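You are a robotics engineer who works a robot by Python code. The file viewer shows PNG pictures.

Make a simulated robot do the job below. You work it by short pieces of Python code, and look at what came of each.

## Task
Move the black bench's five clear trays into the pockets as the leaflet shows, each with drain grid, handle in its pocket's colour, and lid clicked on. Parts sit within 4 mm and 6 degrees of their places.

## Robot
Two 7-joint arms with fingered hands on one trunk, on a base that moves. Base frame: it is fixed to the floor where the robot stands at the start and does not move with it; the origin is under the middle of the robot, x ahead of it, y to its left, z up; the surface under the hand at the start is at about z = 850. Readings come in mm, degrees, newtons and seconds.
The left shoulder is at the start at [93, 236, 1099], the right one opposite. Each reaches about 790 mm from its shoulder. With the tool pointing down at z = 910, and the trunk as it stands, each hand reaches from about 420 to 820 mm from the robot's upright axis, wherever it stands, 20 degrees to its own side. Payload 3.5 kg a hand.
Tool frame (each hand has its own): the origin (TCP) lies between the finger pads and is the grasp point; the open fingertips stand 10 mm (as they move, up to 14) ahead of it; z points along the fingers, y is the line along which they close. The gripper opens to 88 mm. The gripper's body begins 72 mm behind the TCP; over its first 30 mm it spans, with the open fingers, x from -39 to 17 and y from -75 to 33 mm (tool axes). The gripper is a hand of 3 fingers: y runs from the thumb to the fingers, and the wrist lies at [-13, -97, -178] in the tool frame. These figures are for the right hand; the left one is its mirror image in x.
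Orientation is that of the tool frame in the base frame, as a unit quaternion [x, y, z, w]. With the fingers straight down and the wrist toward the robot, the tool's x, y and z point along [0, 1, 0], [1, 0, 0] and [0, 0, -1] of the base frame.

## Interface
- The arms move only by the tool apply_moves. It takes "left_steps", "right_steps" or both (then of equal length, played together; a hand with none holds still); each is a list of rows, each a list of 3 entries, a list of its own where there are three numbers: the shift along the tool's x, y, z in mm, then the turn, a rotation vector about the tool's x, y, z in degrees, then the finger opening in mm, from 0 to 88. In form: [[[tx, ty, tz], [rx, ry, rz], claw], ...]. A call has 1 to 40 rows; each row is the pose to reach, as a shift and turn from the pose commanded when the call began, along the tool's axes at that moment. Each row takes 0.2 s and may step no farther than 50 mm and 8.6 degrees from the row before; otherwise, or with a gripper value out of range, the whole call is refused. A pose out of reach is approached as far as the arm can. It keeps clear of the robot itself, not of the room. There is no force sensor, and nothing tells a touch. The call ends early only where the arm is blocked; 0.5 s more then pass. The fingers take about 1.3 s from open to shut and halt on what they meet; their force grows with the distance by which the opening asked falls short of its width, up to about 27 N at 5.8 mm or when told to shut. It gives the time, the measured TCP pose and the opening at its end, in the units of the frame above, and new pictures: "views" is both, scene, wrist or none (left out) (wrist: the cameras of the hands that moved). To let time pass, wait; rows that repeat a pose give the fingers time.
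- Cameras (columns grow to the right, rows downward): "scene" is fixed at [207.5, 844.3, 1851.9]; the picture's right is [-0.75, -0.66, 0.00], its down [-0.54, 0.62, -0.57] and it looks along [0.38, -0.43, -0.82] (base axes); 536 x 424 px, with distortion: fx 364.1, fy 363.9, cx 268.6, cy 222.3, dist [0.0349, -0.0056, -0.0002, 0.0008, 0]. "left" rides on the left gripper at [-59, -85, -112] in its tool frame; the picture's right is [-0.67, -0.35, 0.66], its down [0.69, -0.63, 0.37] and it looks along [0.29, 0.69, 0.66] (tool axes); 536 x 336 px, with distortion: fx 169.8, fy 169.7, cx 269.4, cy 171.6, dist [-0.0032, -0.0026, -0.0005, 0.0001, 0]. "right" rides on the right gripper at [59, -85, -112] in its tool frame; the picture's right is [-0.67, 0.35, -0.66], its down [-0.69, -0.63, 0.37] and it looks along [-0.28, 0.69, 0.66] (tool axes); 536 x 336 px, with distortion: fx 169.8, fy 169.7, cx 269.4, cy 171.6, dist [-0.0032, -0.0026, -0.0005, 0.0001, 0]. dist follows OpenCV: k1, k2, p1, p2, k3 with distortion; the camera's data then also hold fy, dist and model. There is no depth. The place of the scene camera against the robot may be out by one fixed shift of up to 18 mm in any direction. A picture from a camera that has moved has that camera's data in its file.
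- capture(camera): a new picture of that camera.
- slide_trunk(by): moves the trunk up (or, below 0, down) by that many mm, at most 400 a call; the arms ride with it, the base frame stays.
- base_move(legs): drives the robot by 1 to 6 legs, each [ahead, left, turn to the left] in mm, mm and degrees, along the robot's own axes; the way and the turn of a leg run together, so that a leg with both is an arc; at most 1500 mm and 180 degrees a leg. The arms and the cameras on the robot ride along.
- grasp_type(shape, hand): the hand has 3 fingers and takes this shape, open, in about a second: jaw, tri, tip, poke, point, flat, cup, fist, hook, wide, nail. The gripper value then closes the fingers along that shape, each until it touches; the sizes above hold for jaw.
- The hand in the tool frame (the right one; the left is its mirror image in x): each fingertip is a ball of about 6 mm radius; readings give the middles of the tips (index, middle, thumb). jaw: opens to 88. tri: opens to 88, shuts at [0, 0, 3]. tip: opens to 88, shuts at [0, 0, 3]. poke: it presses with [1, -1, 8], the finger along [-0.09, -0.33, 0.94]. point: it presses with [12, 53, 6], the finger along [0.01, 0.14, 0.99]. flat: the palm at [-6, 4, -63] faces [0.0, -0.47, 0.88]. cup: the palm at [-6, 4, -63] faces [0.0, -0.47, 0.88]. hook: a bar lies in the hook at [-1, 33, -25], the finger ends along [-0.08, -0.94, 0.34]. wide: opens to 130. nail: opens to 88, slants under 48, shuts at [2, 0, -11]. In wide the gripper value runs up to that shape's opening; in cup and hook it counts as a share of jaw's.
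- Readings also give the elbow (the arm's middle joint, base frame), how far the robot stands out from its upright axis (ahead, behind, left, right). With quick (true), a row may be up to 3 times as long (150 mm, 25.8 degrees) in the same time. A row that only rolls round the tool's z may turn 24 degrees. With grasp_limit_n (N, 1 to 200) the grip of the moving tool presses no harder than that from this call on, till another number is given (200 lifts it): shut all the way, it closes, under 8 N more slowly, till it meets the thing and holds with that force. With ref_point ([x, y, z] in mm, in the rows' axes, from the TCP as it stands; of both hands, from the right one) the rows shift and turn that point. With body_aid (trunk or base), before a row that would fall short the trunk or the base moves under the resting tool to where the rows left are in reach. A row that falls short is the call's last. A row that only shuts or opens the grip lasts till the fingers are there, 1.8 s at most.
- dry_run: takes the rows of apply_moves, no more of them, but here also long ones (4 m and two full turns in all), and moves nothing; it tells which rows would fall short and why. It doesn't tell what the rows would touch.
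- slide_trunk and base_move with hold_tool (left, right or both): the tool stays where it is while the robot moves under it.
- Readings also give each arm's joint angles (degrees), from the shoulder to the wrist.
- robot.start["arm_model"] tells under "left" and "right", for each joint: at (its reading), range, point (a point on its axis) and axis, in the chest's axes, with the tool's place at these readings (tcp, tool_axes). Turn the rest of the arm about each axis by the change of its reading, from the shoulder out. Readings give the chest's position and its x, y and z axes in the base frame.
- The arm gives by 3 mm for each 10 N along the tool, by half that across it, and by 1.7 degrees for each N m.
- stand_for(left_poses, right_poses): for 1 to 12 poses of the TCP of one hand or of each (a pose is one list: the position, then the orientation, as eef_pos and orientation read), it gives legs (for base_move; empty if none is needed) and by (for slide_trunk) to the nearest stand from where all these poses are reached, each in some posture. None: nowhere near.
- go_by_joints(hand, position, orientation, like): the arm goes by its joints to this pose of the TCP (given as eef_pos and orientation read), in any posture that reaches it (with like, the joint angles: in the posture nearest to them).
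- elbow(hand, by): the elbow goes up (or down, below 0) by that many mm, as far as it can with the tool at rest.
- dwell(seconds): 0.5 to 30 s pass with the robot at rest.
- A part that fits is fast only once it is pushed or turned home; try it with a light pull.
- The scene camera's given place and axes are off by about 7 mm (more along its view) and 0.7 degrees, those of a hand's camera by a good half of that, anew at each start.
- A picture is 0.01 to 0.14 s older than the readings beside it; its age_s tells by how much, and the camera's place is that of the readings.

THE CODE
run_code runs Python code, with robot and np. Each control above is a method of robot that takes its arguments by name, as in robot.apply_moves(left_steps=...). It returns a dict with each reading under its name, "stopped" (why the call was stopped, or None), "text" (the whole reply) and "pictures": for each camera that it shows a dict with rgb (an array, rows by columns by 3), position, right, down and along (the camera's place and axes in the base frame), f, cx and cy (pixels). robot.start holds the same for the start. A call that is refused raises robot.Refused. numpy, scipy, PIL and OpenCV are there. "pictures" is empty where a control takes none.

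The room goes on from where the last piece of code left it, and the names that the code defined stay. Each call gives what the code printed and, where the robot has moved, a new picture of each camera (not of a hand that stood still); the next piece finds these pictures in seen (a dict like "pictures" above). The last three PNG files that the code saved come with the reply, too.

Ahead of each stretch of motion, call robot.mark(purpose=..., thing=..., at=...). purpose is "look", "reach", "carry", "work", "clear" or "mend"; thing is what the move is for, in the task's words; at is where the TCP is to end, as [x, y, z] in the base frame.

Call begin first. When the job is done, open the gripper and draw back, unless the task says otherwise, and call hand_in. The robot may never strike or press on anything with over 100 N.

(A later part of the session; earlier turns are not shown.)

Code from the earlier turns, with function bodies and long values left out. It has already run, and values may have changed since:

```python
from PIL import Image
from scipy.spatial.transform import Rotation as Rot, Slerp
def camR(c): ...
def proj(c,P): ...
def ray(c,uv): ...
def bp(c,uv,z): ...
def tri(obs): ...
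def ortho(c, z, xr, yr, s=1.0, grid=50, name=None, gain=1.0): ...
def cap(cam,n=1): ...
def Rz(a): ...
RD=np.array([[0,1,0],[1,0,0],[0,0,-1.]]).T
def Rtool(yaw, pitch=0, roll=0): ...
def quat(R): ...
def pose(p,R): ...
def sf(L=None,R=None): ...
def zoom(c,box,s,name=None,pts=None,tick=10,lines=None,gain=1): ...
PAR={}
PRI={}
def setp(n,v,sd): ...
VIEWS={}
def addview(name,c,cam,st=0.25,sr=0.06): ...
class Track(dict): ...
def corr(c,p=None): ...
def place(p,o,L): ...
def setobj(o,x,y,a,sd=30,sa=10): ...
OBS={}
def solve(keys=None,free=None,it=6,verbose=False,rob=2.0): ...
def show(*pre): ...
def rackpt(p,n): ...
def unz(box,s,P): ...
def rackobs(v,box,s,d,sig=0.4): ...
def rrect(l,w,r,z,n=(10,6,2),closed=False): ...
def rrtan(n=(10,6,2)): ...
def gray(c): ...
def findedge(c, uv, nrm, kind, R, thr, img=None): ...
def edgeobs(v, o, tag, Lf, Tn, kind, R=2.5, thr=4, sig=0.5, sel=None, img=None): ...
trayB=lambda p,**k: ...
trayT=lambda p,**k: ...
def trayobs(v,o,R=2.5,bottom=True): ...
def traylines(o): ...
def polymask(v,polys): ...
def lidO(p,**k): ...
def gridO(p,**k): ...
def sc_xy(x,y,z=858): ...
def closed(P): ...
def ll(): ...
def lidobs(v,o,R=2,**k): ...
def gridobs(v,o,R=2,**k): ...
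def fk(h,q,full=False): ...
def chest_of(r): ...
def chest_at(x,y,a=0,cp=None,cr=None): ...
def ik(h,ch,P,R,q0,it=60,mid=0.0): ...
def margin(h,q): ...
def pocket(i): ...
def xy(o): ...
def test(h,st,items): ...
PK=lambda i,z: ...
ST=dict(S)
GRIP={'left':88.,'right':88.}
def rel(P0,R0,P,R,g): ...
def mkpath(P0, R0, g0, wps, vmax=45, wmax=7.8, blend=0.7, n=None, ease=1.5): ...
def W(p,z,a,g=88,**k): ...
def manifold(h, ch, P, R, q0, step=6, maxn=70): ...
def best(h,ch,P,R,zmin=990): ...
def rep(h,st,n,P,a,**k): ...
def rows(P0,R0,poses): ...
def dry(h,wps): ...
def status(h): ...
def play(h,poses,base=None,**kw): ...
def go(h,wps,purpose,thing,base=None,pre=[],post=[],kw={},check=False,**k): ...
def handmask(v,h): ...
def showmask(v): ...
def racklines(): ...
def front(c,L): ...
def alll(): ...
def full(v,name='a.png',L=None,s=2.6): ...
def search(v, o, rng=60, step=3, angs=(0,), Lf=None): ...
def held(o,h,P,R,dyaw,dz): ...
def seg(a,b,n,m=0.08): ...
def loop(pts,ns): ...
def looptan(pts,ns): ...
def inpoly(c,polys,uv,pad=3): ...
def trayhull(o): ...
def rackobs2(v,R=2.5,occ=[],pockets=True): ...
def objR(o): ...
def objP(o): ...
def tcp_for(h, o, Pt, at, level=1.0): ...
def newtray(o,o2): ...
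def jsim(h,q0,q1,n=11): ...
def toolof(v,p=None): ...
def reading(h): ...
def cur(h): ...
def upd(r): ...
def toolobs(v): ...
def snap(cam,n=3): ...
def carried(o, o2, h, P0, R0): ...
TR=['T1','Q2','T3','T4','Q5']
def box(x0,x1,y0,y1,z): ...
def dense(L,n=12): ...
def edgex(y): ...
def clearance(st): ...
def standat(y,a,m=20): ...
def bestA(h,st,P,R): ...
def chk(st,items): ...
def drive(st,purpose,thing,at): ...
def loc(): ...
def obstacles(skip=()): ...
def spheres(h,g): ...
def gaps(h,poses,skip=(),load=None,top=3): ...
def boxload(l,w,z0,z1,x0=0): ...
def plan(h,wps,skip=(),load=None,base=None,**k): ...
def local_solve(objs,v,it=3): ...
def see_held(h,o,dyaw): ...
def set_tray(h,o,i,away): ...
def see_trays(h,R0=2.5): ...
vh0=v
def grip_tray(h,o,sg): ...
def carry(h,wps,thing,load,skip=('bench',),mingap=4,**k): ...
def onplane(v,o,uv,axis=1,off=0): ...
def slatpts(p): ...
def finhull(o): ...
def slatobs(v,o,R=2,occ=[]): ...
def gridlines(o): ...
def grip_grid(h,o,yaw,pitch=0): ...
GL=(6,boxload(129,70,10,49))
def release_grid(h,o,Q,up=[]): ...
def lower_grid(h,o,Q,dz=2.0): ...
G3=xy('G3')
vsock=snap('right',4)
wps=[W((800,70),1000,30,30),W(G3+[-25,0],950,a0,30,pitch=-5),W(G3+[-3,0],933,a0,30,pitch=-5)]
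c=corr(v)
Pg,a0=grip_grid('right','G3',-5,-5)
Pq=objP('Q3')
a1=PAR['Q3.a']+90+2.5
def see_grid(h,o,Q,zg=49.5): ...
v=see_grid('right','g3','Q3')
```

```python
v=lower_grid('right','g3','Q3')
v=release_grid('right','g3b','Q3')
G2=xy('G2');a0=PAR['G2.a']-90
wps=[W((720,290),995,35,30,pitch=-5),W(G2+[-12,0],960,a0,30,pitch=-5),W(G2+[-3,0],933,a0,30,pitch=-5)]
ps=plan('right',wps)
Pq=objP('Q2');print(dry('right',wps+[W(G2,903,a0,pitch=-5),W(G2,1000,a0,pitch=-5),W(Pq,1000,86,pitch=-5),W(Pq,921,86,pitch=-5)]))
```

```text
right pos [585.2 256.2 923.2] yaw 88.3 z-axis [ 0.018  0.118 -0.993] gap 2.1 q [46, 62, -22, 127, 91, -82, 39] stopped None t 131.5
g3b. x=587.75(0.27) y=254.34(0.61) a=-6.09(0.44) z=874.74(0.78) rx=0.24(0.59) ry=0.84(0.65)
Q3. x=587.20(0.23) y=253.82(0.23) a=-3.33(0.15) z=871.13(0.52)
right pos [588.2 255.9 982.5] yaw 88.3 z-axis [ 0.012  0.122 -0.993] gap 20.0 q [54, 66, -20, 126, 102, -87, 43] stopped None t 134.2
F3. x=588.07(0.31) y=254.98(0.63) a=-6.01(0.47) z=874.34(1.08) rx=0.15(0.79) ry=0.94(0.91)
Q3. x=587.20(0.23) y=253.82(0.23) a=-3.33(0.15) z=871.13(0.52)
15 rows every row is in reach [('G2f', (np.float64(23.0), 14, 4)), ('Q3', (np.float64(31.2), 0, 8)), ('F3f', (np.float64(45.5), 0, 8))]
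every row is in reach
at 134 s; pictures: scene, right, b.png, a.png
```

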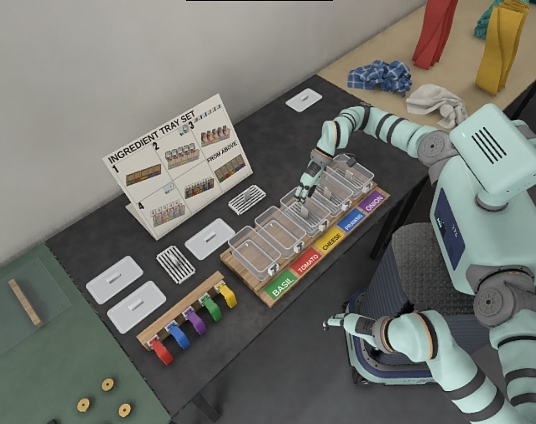

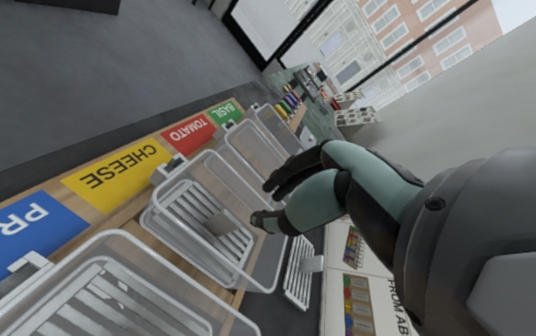

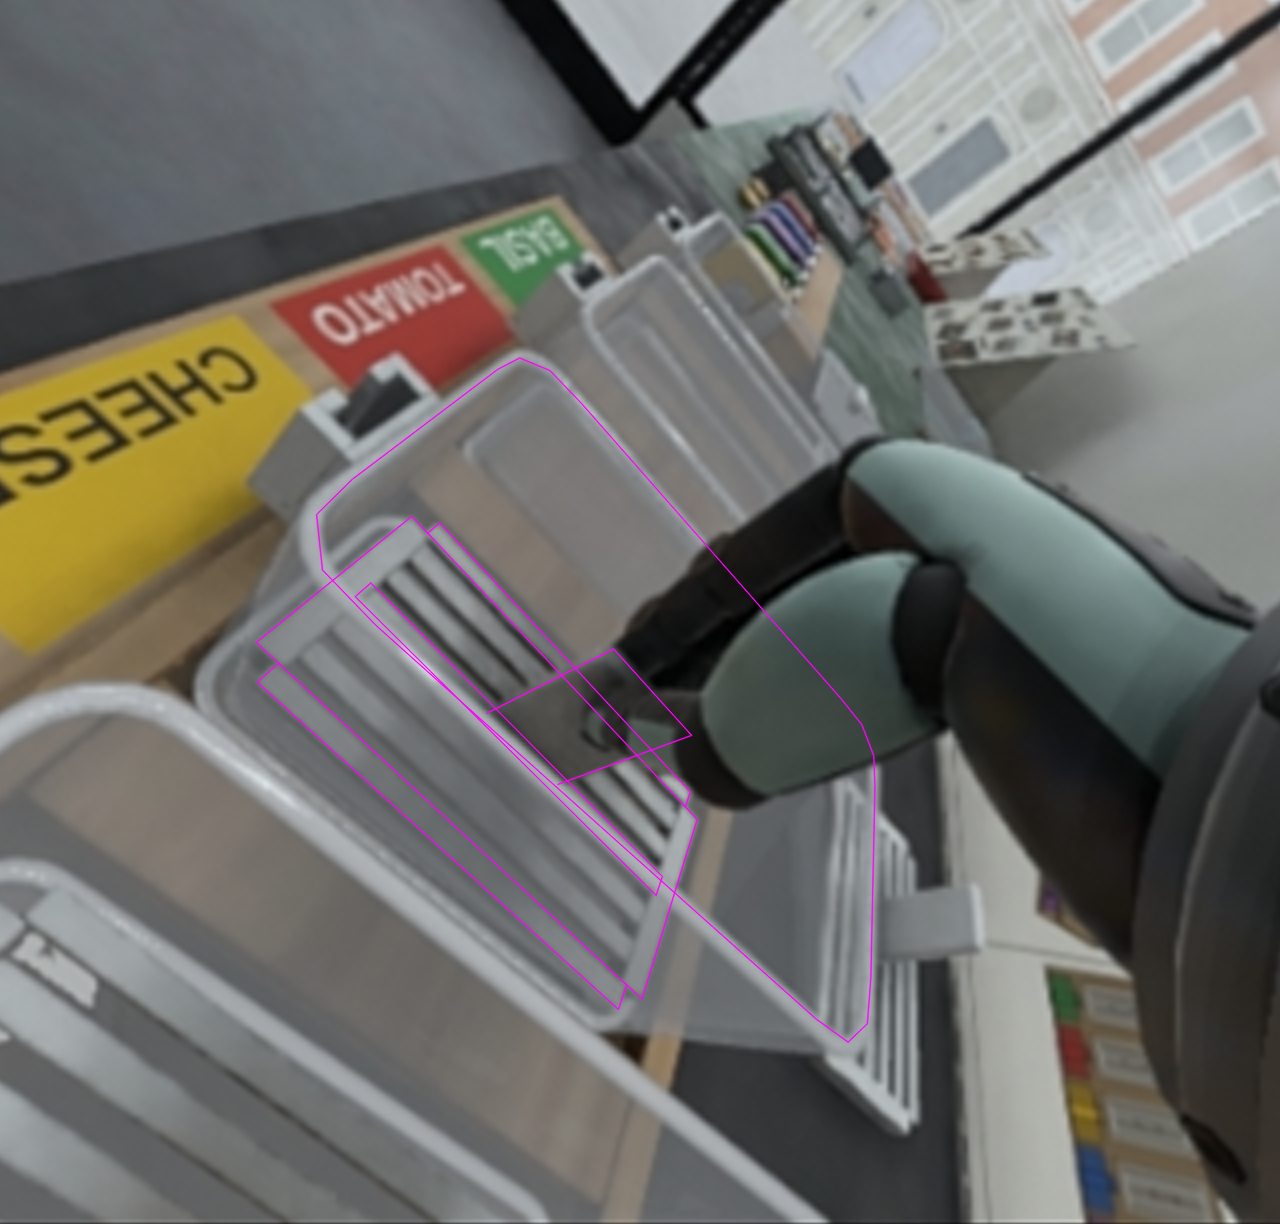

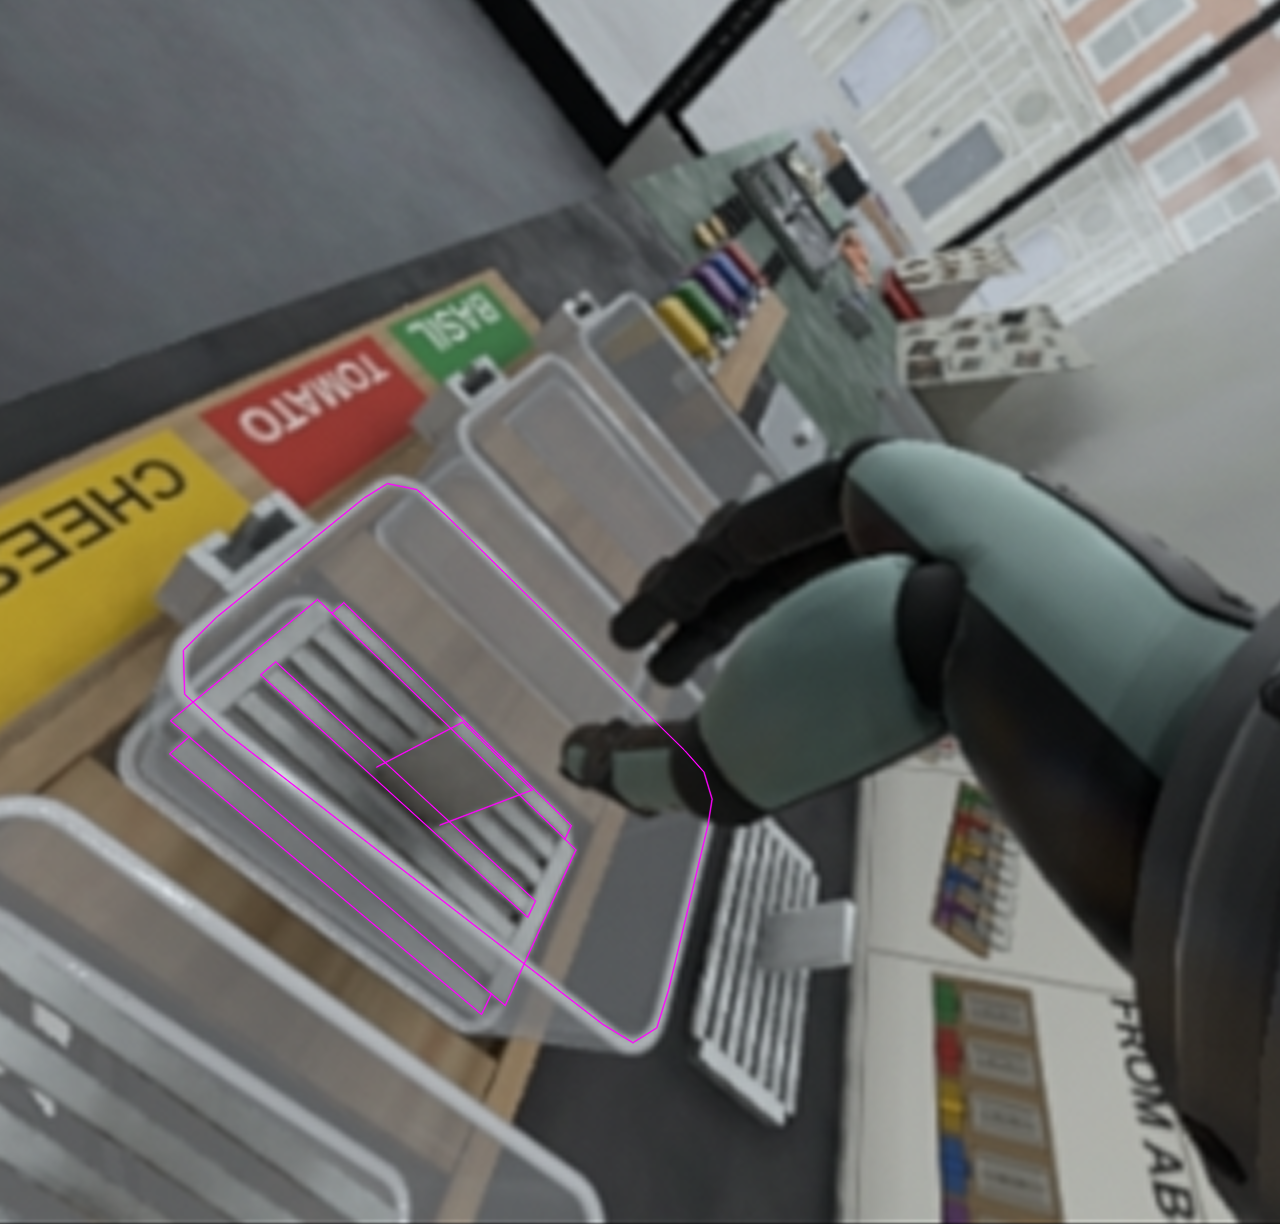

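```python
go('right',wps,'reach','drain grid',check=True)
v=snap('right');g0=xy('G2').copy()
for R_ in (3,2): gridobs(v,'G2',R_);local_solve(['G2'],v)
full(v,'b.png');r_=OBS[(v,'G2','out')](PAR);print(len(r_),np.median(np.abs(r_)));assert len(r_)>=16 and np.median(np.abs(r_))<1
Pg,a0=grip_grid('right','G2',-5,-5);Pq=objP('Q2');a1=PAR['Q2.a']+90+2
carry('right',[W(Pg+[-5,0,0],960,a0,0,pitch=-5),W((720,330),1010,a0+40,0,pitch=-5),W(Pq+[25,-5,0],1010,a1-6,0,pitch=-5),W(Pq,1002,a1,0,pitch=-5)],'drain grid',GL,skip=('bench',))
v=see_grid('right','g2','Q2')
```

```text
right pos [787.9 311.3 931.9] yaw -4.4 z-axis [ 0.089 -0.008 -0.996] gap 27.7 q [80, 48, -52, 81, 80, -125, 130] stopped None t 137.7
27 0.2826730979117152
G2. x=790.97(0.25) y=310.42(0.25) a=85.52(0.20)
r43. t0=-0.54(0.47) r0=-0.10(0.12) t1=-0.74(0.45) r1=0.08(0.12) t2=0.03(0.42) r2=-0.04(0.14)
right pos [791.4 313.4 904.6] yaw -4.4 z-axis [ 0.089 -0.008 -0.996] gap 0.1 q [78, 47, -53, 80, 76, -121, 128] stopped None t 140.3
[[6.9, 5.0, 3.2], [-8.7, 7.3, 2.5], [-0.4, -7.2, 3.6]]
15 rows every row is in reach [('Q2', (np.float64(6.7), 14, 19)), ('Q2s', (np.float64(15.2), 14, 81)), ('Q3', (np.float64(22.7), 10, 39))]
right pos [ 595.6  365.  1002.6] yaw 88.0 z-axis [ 0.001  0.078 -0.997] gap 0.1 q [74, 49, -33, 104, 99, -95, 44] stopped None t 143.7
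g2. x=596.13(0.26) y=364.46(0.58) a=1.16(0.39) z=953.57(0.84) rx=-1.10(0.66) ry=0.98(0.63)
Q2. x=595.45(0.24) y=364.85(0.25) a=-4.03(0.12) z=871.42(0.52)
r44. t0=-1.05(0.32) r0=-0.03(0.07) t1=0.58(0.28) r1=-0.08(0.07) t2=-0.13(0.21) r2=-0.11(0.06)
at 144 s; pictures: scene, right, b.png, a.png
```

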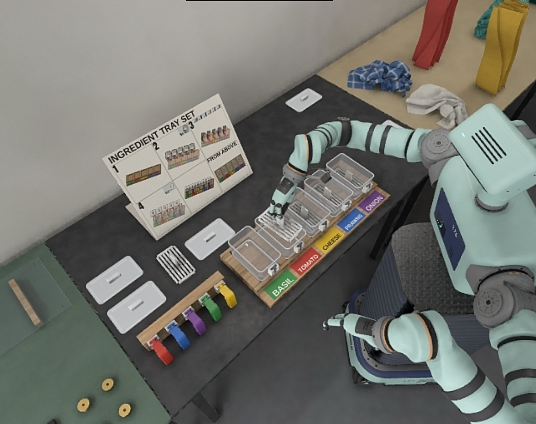

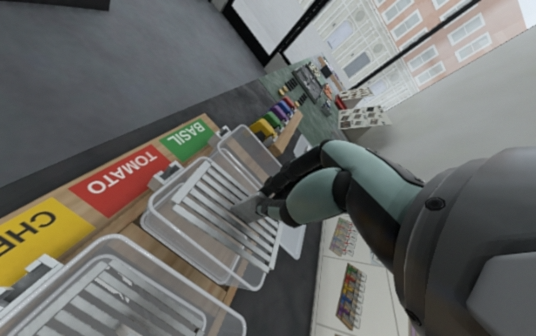

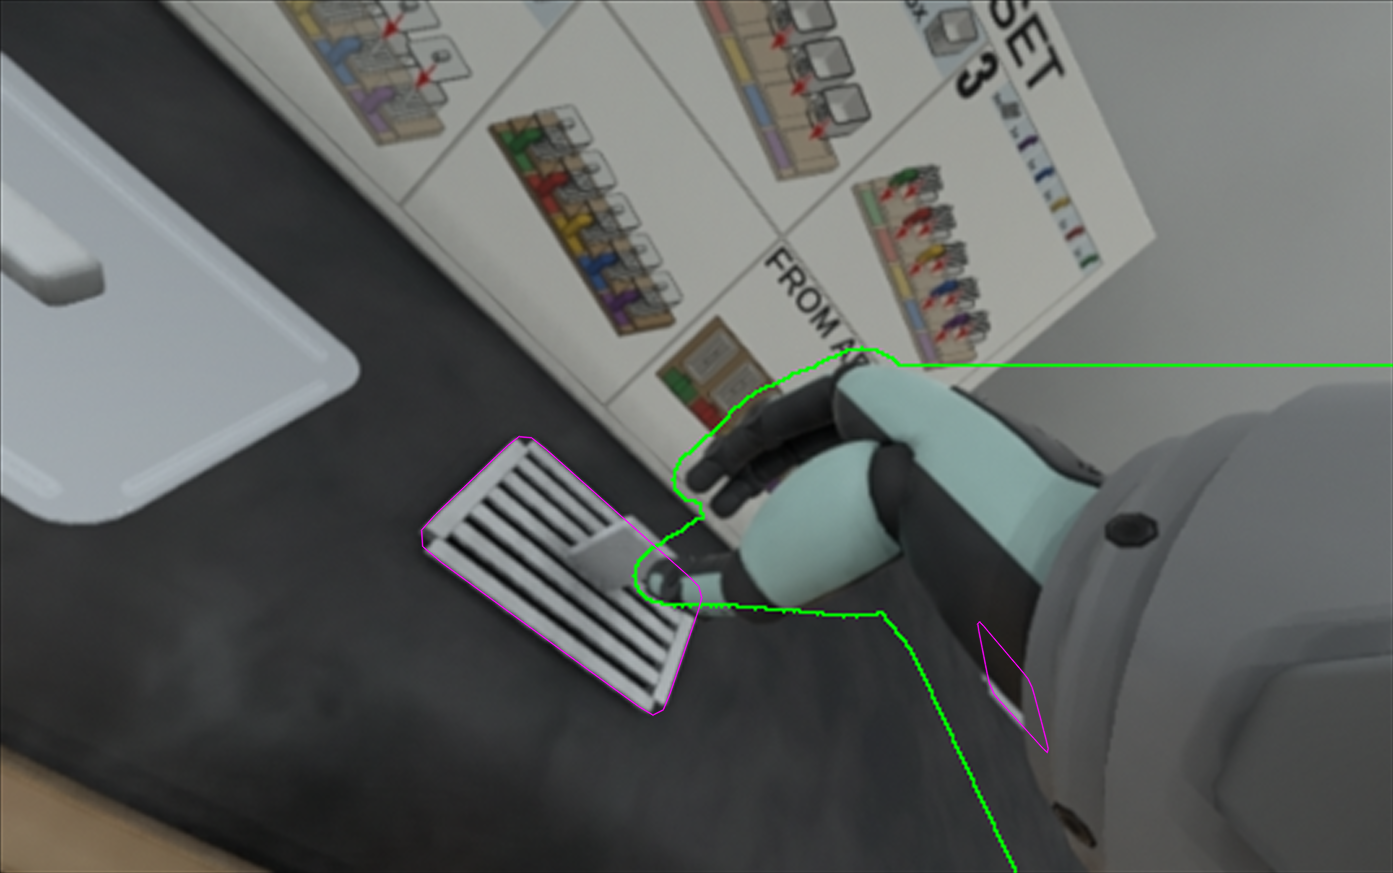

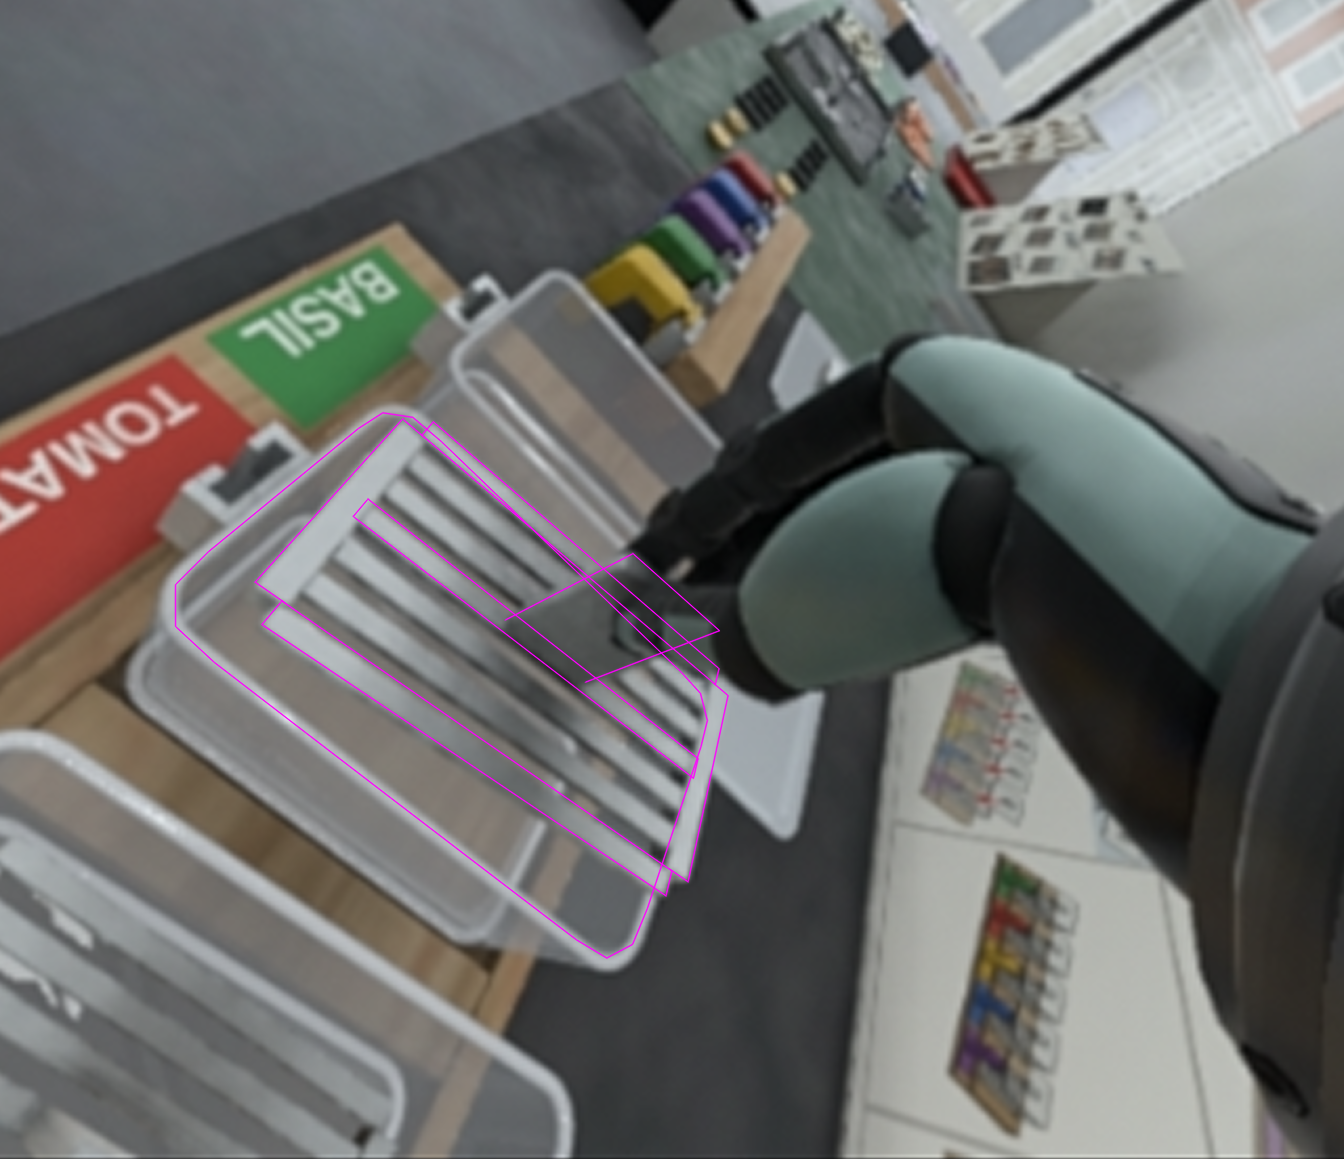

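```python
v=lower_grid('right','g2','Q2')
v=release_grid('right','g2b','Q2');vr_h=v
zoom(corr(vh0),(370,220,510,336),9,'b.png',tick=10,gain=1.2);
zoom(corr(vsock),(140,170,220,230),13,'c.png',tick=10,gain=1.2);
```

```text
STOPPED clock: 146.6
left_eef_pos: [244.3, 543.4, 1059.3]
left_orientation: [0.608, 0.794, 0.001, 0.003]
left_finger_gap: 95.9
left_shape: wide
left_fingertips: [[-4.9, 53.7, 0.0], [8.5, 55.2, 1.0], [0.6, -55.2, -0.4]]
left_joint angles: [37.3, 97.1, 4.7, 127.5, 125.1, -86.4, 48.3]
left_elbow: [-126.4, 540.8, 1141.5]
right_eef_pos: [596.0, 364.4, 926.9]
right_orientation: [0.063, 0.997, 0.052, 0.012]
right_finger_gap: 0.1
right_shape: jaw
right_fingertips: [[5.7, 6.5, 4.2], [-6.2, 5.7, 3.6], [2.3, -7.6, 2.4]]
right_joint angles: [65.4, 48.8, -37.9, 109.1, 82.5, -85.3, 47.5]
right_elbow: [638.4, -19.7, 1000.0]
right joints allow a turn about the tool's z of: [80.0, -120.0]
trunk travel left (down, up): [-174.0, 280.0]
robot x, y, heading: [127.5, 47.6, 43.1]
stands out: [597.0, 258.0, 597.0, 473.0]
chest position: [151.4, 74.7, 1093.0]
chest axes: [[0.7144, 0.6678, -0.209], [-0.6829, 0.7305, -0.0005], [0.1524, 0.1431, 0.9779]]
stopped in row 8 (right hand): the arm was blocked; the commanded pose is now the measured one
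right pos [596.  364.4 926.9] yaw 82.8 z-axis [ 0.03   0.102 -0.994] gap 0.1 q [65, 49, -38, 109, 82, -85, 48] stopped stopped in row 8 (right hand): the arm was blocked; the commanded pose is now the measured one t 146.6
g2b. x=595.83(0.32) y=365.76(0.64) a=-6.54(0.42) z=876.70(0.87) rx=0.03(0.68) ry=0.89(0.66)
Q2. x=595.45(0.24) y=364.85(0.25) a=-4.03(0.12) z=871.42(0.52)
right pos [595.4 364.  990.8] yaw 82.7 z-axis [ 0.031  0.102 -0.994] gap 20.5 q [74, 51, -37, 108, 92, -91, 51] stopped None t 148.8
F2. x=596.27(0.38) y=365.93(0.66) a=-5.93(0.45) z=875.27(1.25) rx=0.90(0.96) ry=1.01(0.95)
Q2. x=595.45(0.24) y=364.85(0.25) a=-4.03(0.12) z=871.42(0.52)
at 149 s; pictures: scene, right, a.png, b.png, c.png
```

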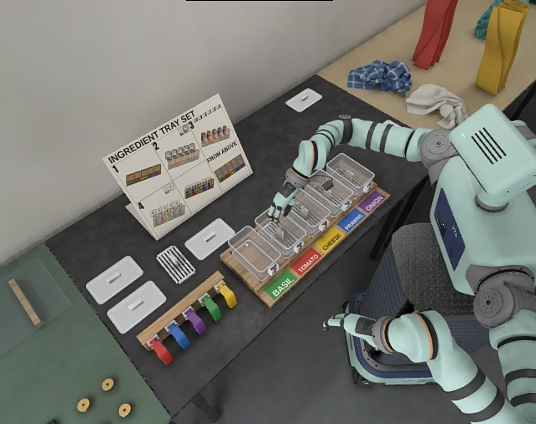

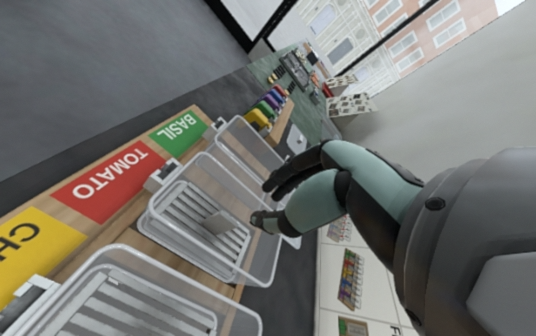

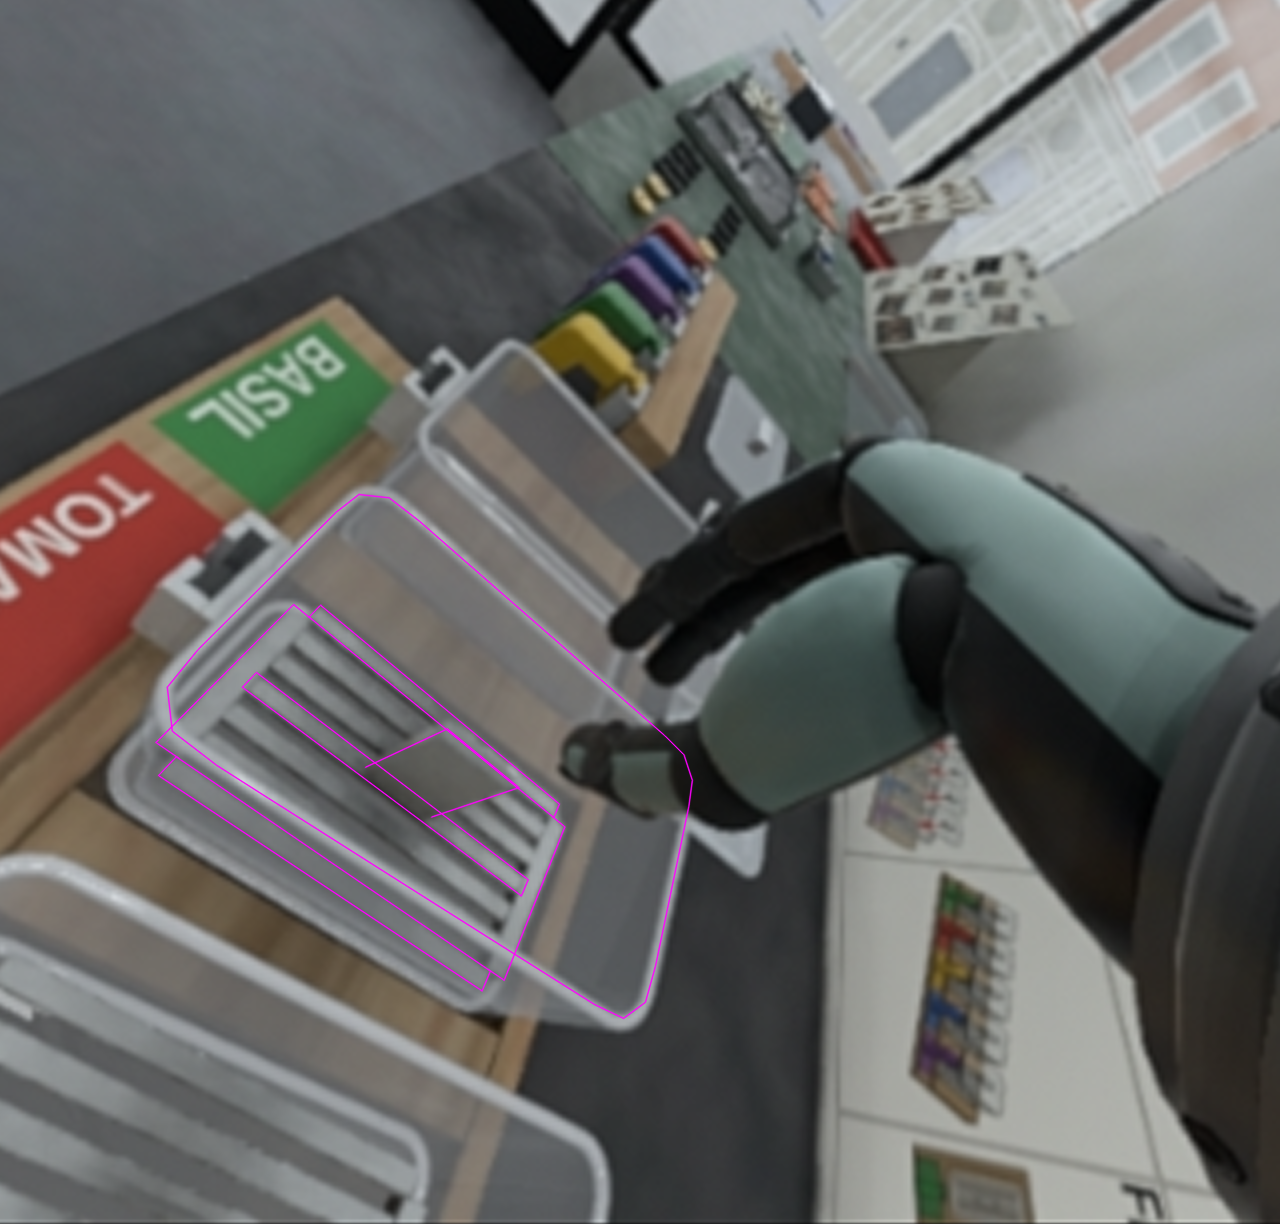

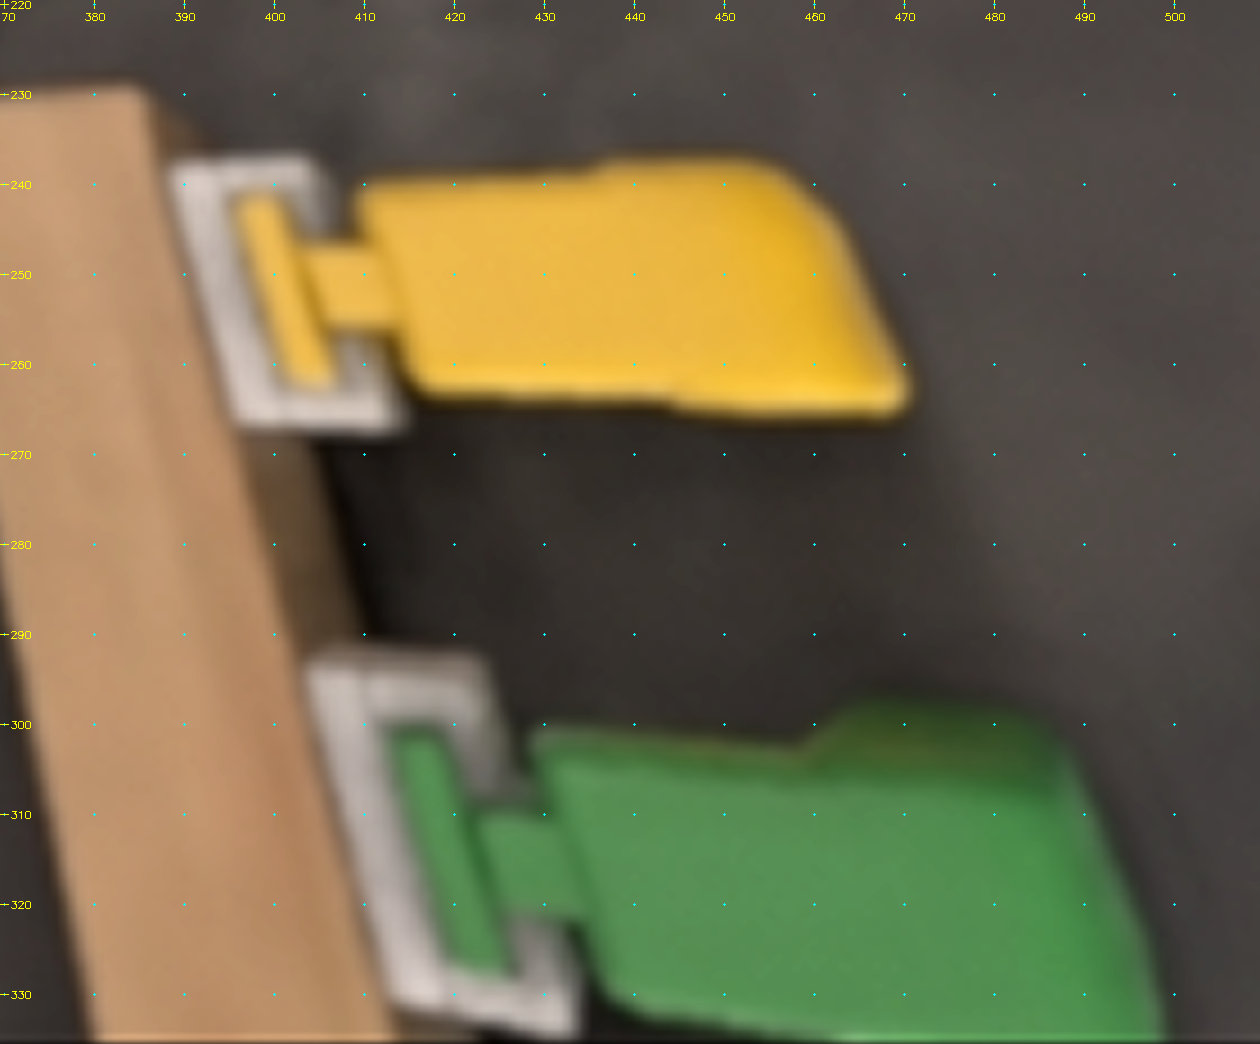

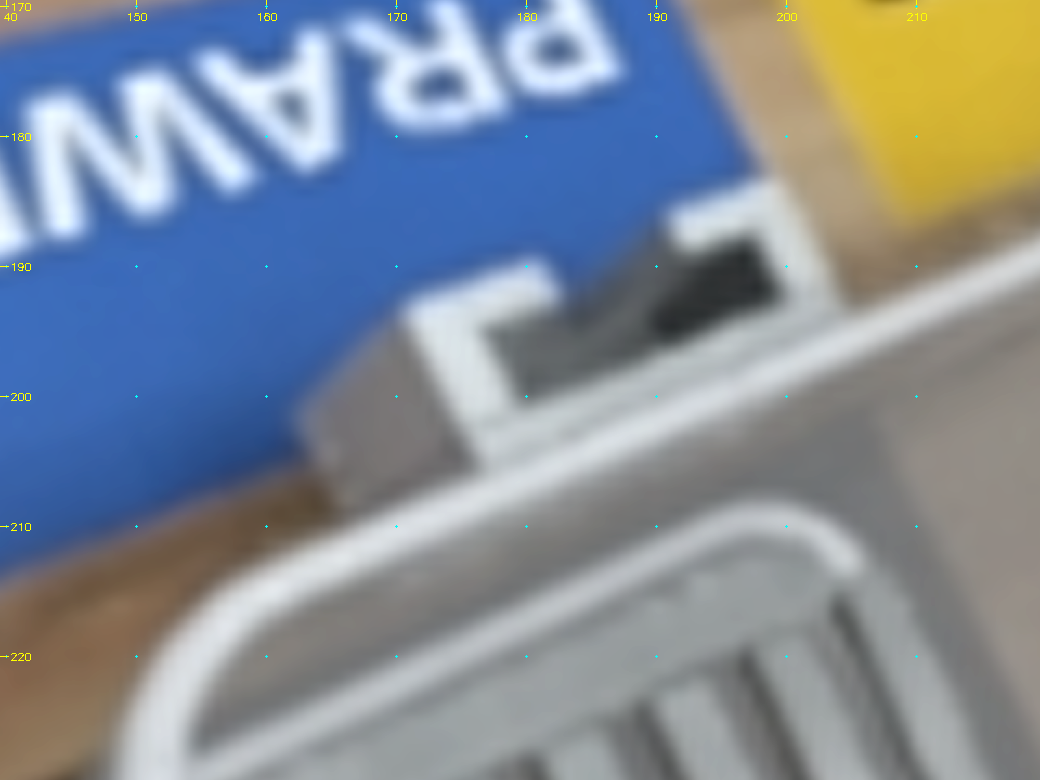

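```python
solve(it=2,keys=[k for k in OBS if k[1][0] not in 'gF']);show('left.','right.','scene.','tz','rack.','K.','T.')
def forget(objs):
    for k in list(OBS):
        if k[1] in objs: OBS.pop(k)
    for o in objs:
        for n in PAR:
            if n.split('.')[0]==o: PRI[n]=(PAR[n],{'x':4,'y':4,'a':3,'z':1.0}.get(n.split('.')[1],3))
QS=['Q1','Q2','Q3','Q4','Q5']
def report():
    for t in QS: print(t,(Rz(-PAR['rack.a'])@(objP(t)-pocket(int(t[1])))).round(1),round(PAR[t+'.a']-PAR['rack.a'],1))
report();forget(QS)
vs=snap('scene');vl=snap('left')
for R_ in (2,1.5):
    for t in QS:
        edgeobs(vs,t,'top',trayT,rrtan(),'ridge',R_);edgeobs(vl,t,'top',trayT,rrtan(),'ridge',R_);edgeobs(vr_h,t,'top',trayT,rrtan(),'ridge',2.5)
    rackobs2(vl,2,[trayhull(t) for t in QS],pockets=False)
    solve(keys=[k for k in OBS if k[0] in (vs,vl,vr_h) and k[1][0]!='F'],free=lambda n:n[0]=='Q' or n.split('.')[0] in (vl,vr_h),it=3)
report()
zoom(corr(vs),(215,110,410,300),6,'a.png',lines=[traylines(t)[1] for t in QS],tick=0);
print(ST['right_elbow'])
```

```text
left. t0=-1.04(0.43) r0=0.02(0.05) t1=3.65(0.34) r1=0.24(0.05) t2=1.39(0.42) r2=-0.13(0.06)
right. t0=-1.75(0.39) r0=0.17(0.04) t1=-0.70(0.26) r1=-0.12(0.04) t2=-6.03(0.36) r2=-0.01(0.04)
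scene. t0=-2.79(1.09) r0=0.25(0.05) t1=-2.07(1.10) r1=0.32(0.05) t2=-3.65(0.85) r2=-0.02(0.03)
tz =853.42(0.53)
rack. x=587.22(0.18) y=254.02(0.17) a=-4.41(0.03)
K. pitch=110.06(0.06) pw=82.51(0.11) pl=143.05(0.17) t=16.41(0.21) h=25.42(0.20) lb=-89.50(0.11) lf=-134.98(0.11) lw=97.81(0.07) bk=82.98(0.57) hw=289.05(0.38) fr=-139.69(0.39) fw=82.00(-1.00)
T. lb=135.11(0.11) wb=76.01(0.07) lt=144.78(0.11) wt=84.97(0.07) H=69.28(0.08) rb=11.71(0.18) rt=11.70(0.12)
Q1 [-0.1 -1.1  1.3] -0.0
Q2 [-0.2  0.9  1.6] -0.0
Q3 [ 0.1 -0.3  1.3] 0.8
Q4 [ 0.5 -1.7  1.5] -0.2
Q5 [-0.7 -0.1  1.4] -0.1
Q1 [ 0.1 -0.8  1.1] 0.2
Q2 [0.1 1.  1.1] -0.5
Q3 [0.5 0.6 1.1] 0.6
Q4 [ 0.5 -1.4  1.4] 0.1
Q5 [-1.6 -0.7  1.3] -0.4
[647.8, -6.8, 1041.1]
at 149 s; pictures: a.png
```

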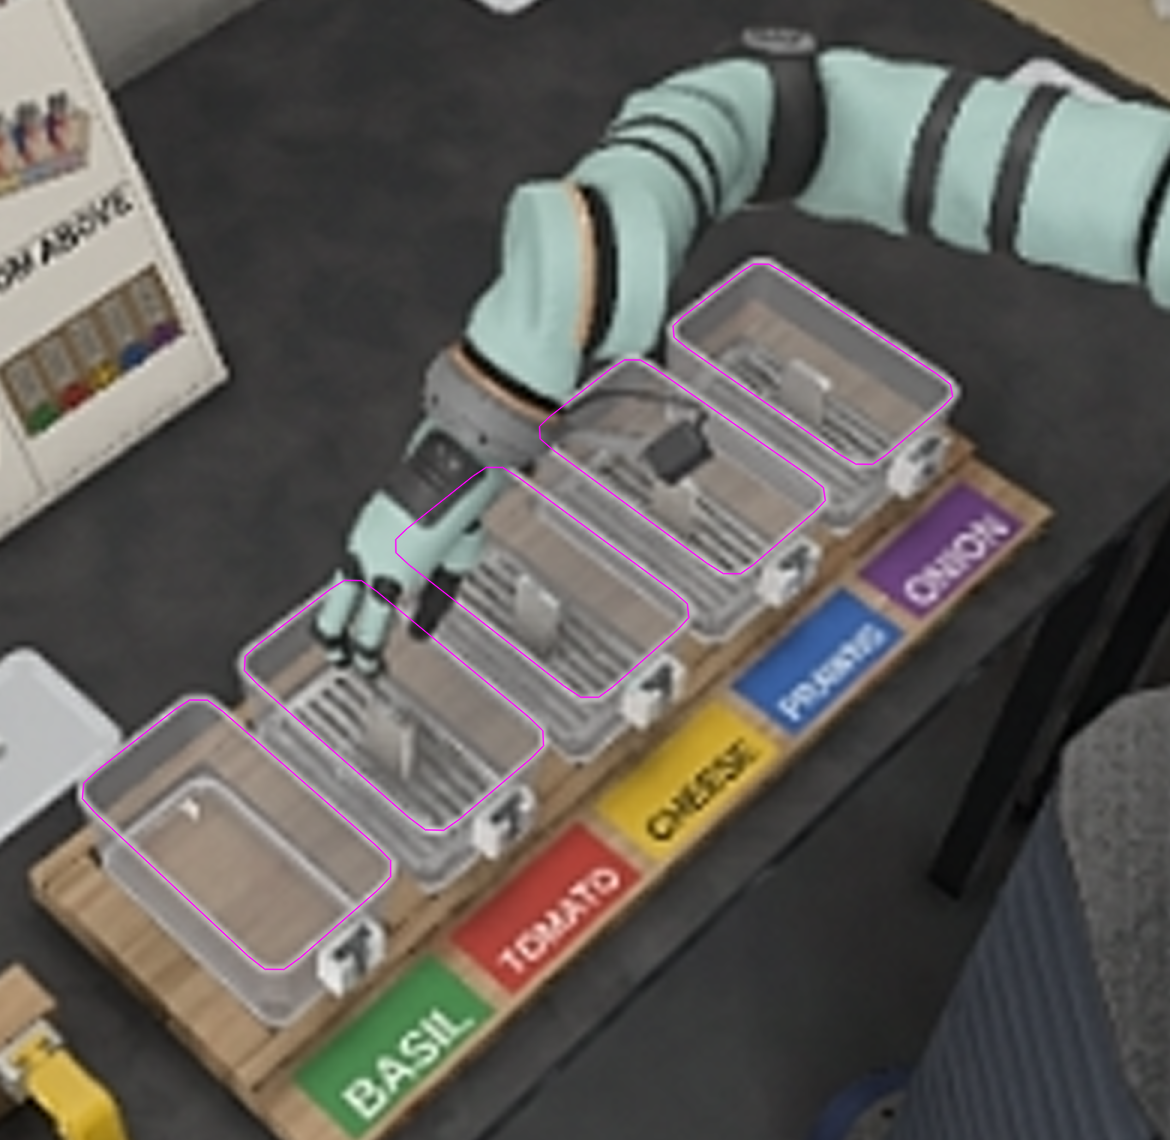

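```python
for n,v_,s_ in [('xo',-88,3),('wo',33,3),('zs',63,4),('xf',-85,3),('xb',-77,3),('wi',25,3),('wn',11.5,3),('xw',-73.5,1)]: setp('S.'+n,v_,s_)
def sockpt(p,n):
    sy=1 if n[-1]=='L' else -1;z=p['S.zs'];k=n[:-1]
    if k=='O': return [p['S.xo'],sy*p['S.wo']/2,z]
    if k=='NO': return [p['S.xo'],sy*p['S.wn']/2,z]
    if k=='NI': return [p['S.xf'],sy*p['S.wn']/2,z]
    if k=='IF': return [p['S.xf'],sy*p['S.wi']/2,z]
    if k=='IB': return [p['S.xb'],sy*p['S.wi']/2,z]
    if k=='W': return [p['S.xw'],sy*p['S.wo']/2,z]
def ptobs(v,o,tag,fn,box,s,d,sig=0.4):
    names=list(d);uv=unz(box,s,[d[n] for n in names])
    OBS[(v,o,tag)]=lambda p:((proj(corr(v,p),place(p,o,[fn(p,n) for n in names]))-uv)/sig).ravel()
# r1: tray turned 177 deg, so its left (+y local) is the finger side
ptobs('r1','T5b','sock',sockpt,(140,190),10,dict(OL=(447,233),NOL=(380,325),NIL=(405,345),NOR=(308,422),NIR=(335,445),IFL=(452,295),IFR=(283,497),IBL=(512,328),IBR=(350,545)))
setobj('Q4s',*xy('Q4'),PAR['Q4.a'],2,1);setp('Q4s.z',871.2,0.5)
ptobs(vsock,'Q4s','sock',sockpt,(140,170),13,dict(OR=(400,312),OL=(778,178),NOR=(540,258),NIR=(562,300),NOL=(665,213),NIL=(685,252),IFR=(478,328),IFL=(755,232),IBR=(522,408),IBL=(787,295)))
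edgeobs(vsock,'Q4s','top',trayT,rrtan(),'ridge',3);rackobs2(vsock,2.5,[trayhull(t) for t in QS],pockets=False)
fr=lambda n:n.split('.')[0] in ('S','Q4s',vsock)
solve(keys=[k for k in OBS if k[0]==vsock or k[-1]=='sock'],free=fr);show('S.','Q4s.')
SOCK=['WR','OR','NOR','NIR','IFR','IBR','IBL','IFL','NIL','NOL','OL','WL']
def socklines(o): return [place(PAR,o,[sockpt(PAR,n) for n in SOCK])]
def around(v,P,r,s,L=None,**k):
    c=corr(v);u=proj(c,P);return zoom(c,(int(u[0])-r,int(u[1])-r,int(u[0])+r,int(u[1])+r),s,lines=L,**k)
ims=[around(v_,place(PAR,o,[-82,0,60]),25,9,socklines(o),tick=0) for v_,o in [('r1','T5b'),(vsock,'Q4s'),('r28','Q4'),('l8','T2'),('l17','T1'),('l8','T4')]]
Image.fromarray(np.vstack([np.hstack(ims[:3]),np.hstack(ims[3:])])).save('a.png')
ims=[around(v_,[590,610,900],36,9,gain=1.2) for v_ in ('s0','l0',vr_h,'l21' if 'l21' in VIEWS else vl)]
Image.fromarray(np.vstack([np.hstack(ims[:2]),np.hstack(ims[2:])])).save('b.png')
print(list(VIEWS))
```

```text
S. xo=-87.78(0.17) wo=30.37(0.48) zs=61.37(0.36) xf=-84.55(0.16) xb=-78.17(0.21) wi=21.98(0.27) wn=9.87(0.27) xw=-73.50(-1.00)
Q4s. x=579.34(0.24) y=142.58(0.28) a=-4.24(0.17) z=870.92(0.38)
['s0', 'l0', 'r0', 'r1', 's2', 'r3', 'r4', 'r5', 'r6', 'r7', 'l8', 'r9', 's10', 'l11', 'l12', 'l13', 's14', 'l15', 'r16', 'l17', 'l18', 'l19', 'l20', 'r21', 'r22', 'r23', 'r24', 'r25', 'r26', 'r27', 'r28', 'l29', 'r30', 'r31', 'r32', 'r33', 'r34', 'r35', 'r36', 'r37', 'r38', 'r39', 'r40', 'r41', 'r42', 'r43', 'r44', 'r45', 'r46', 's47', 'l48']
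at 149 s; pictures: a.png, b.png
```

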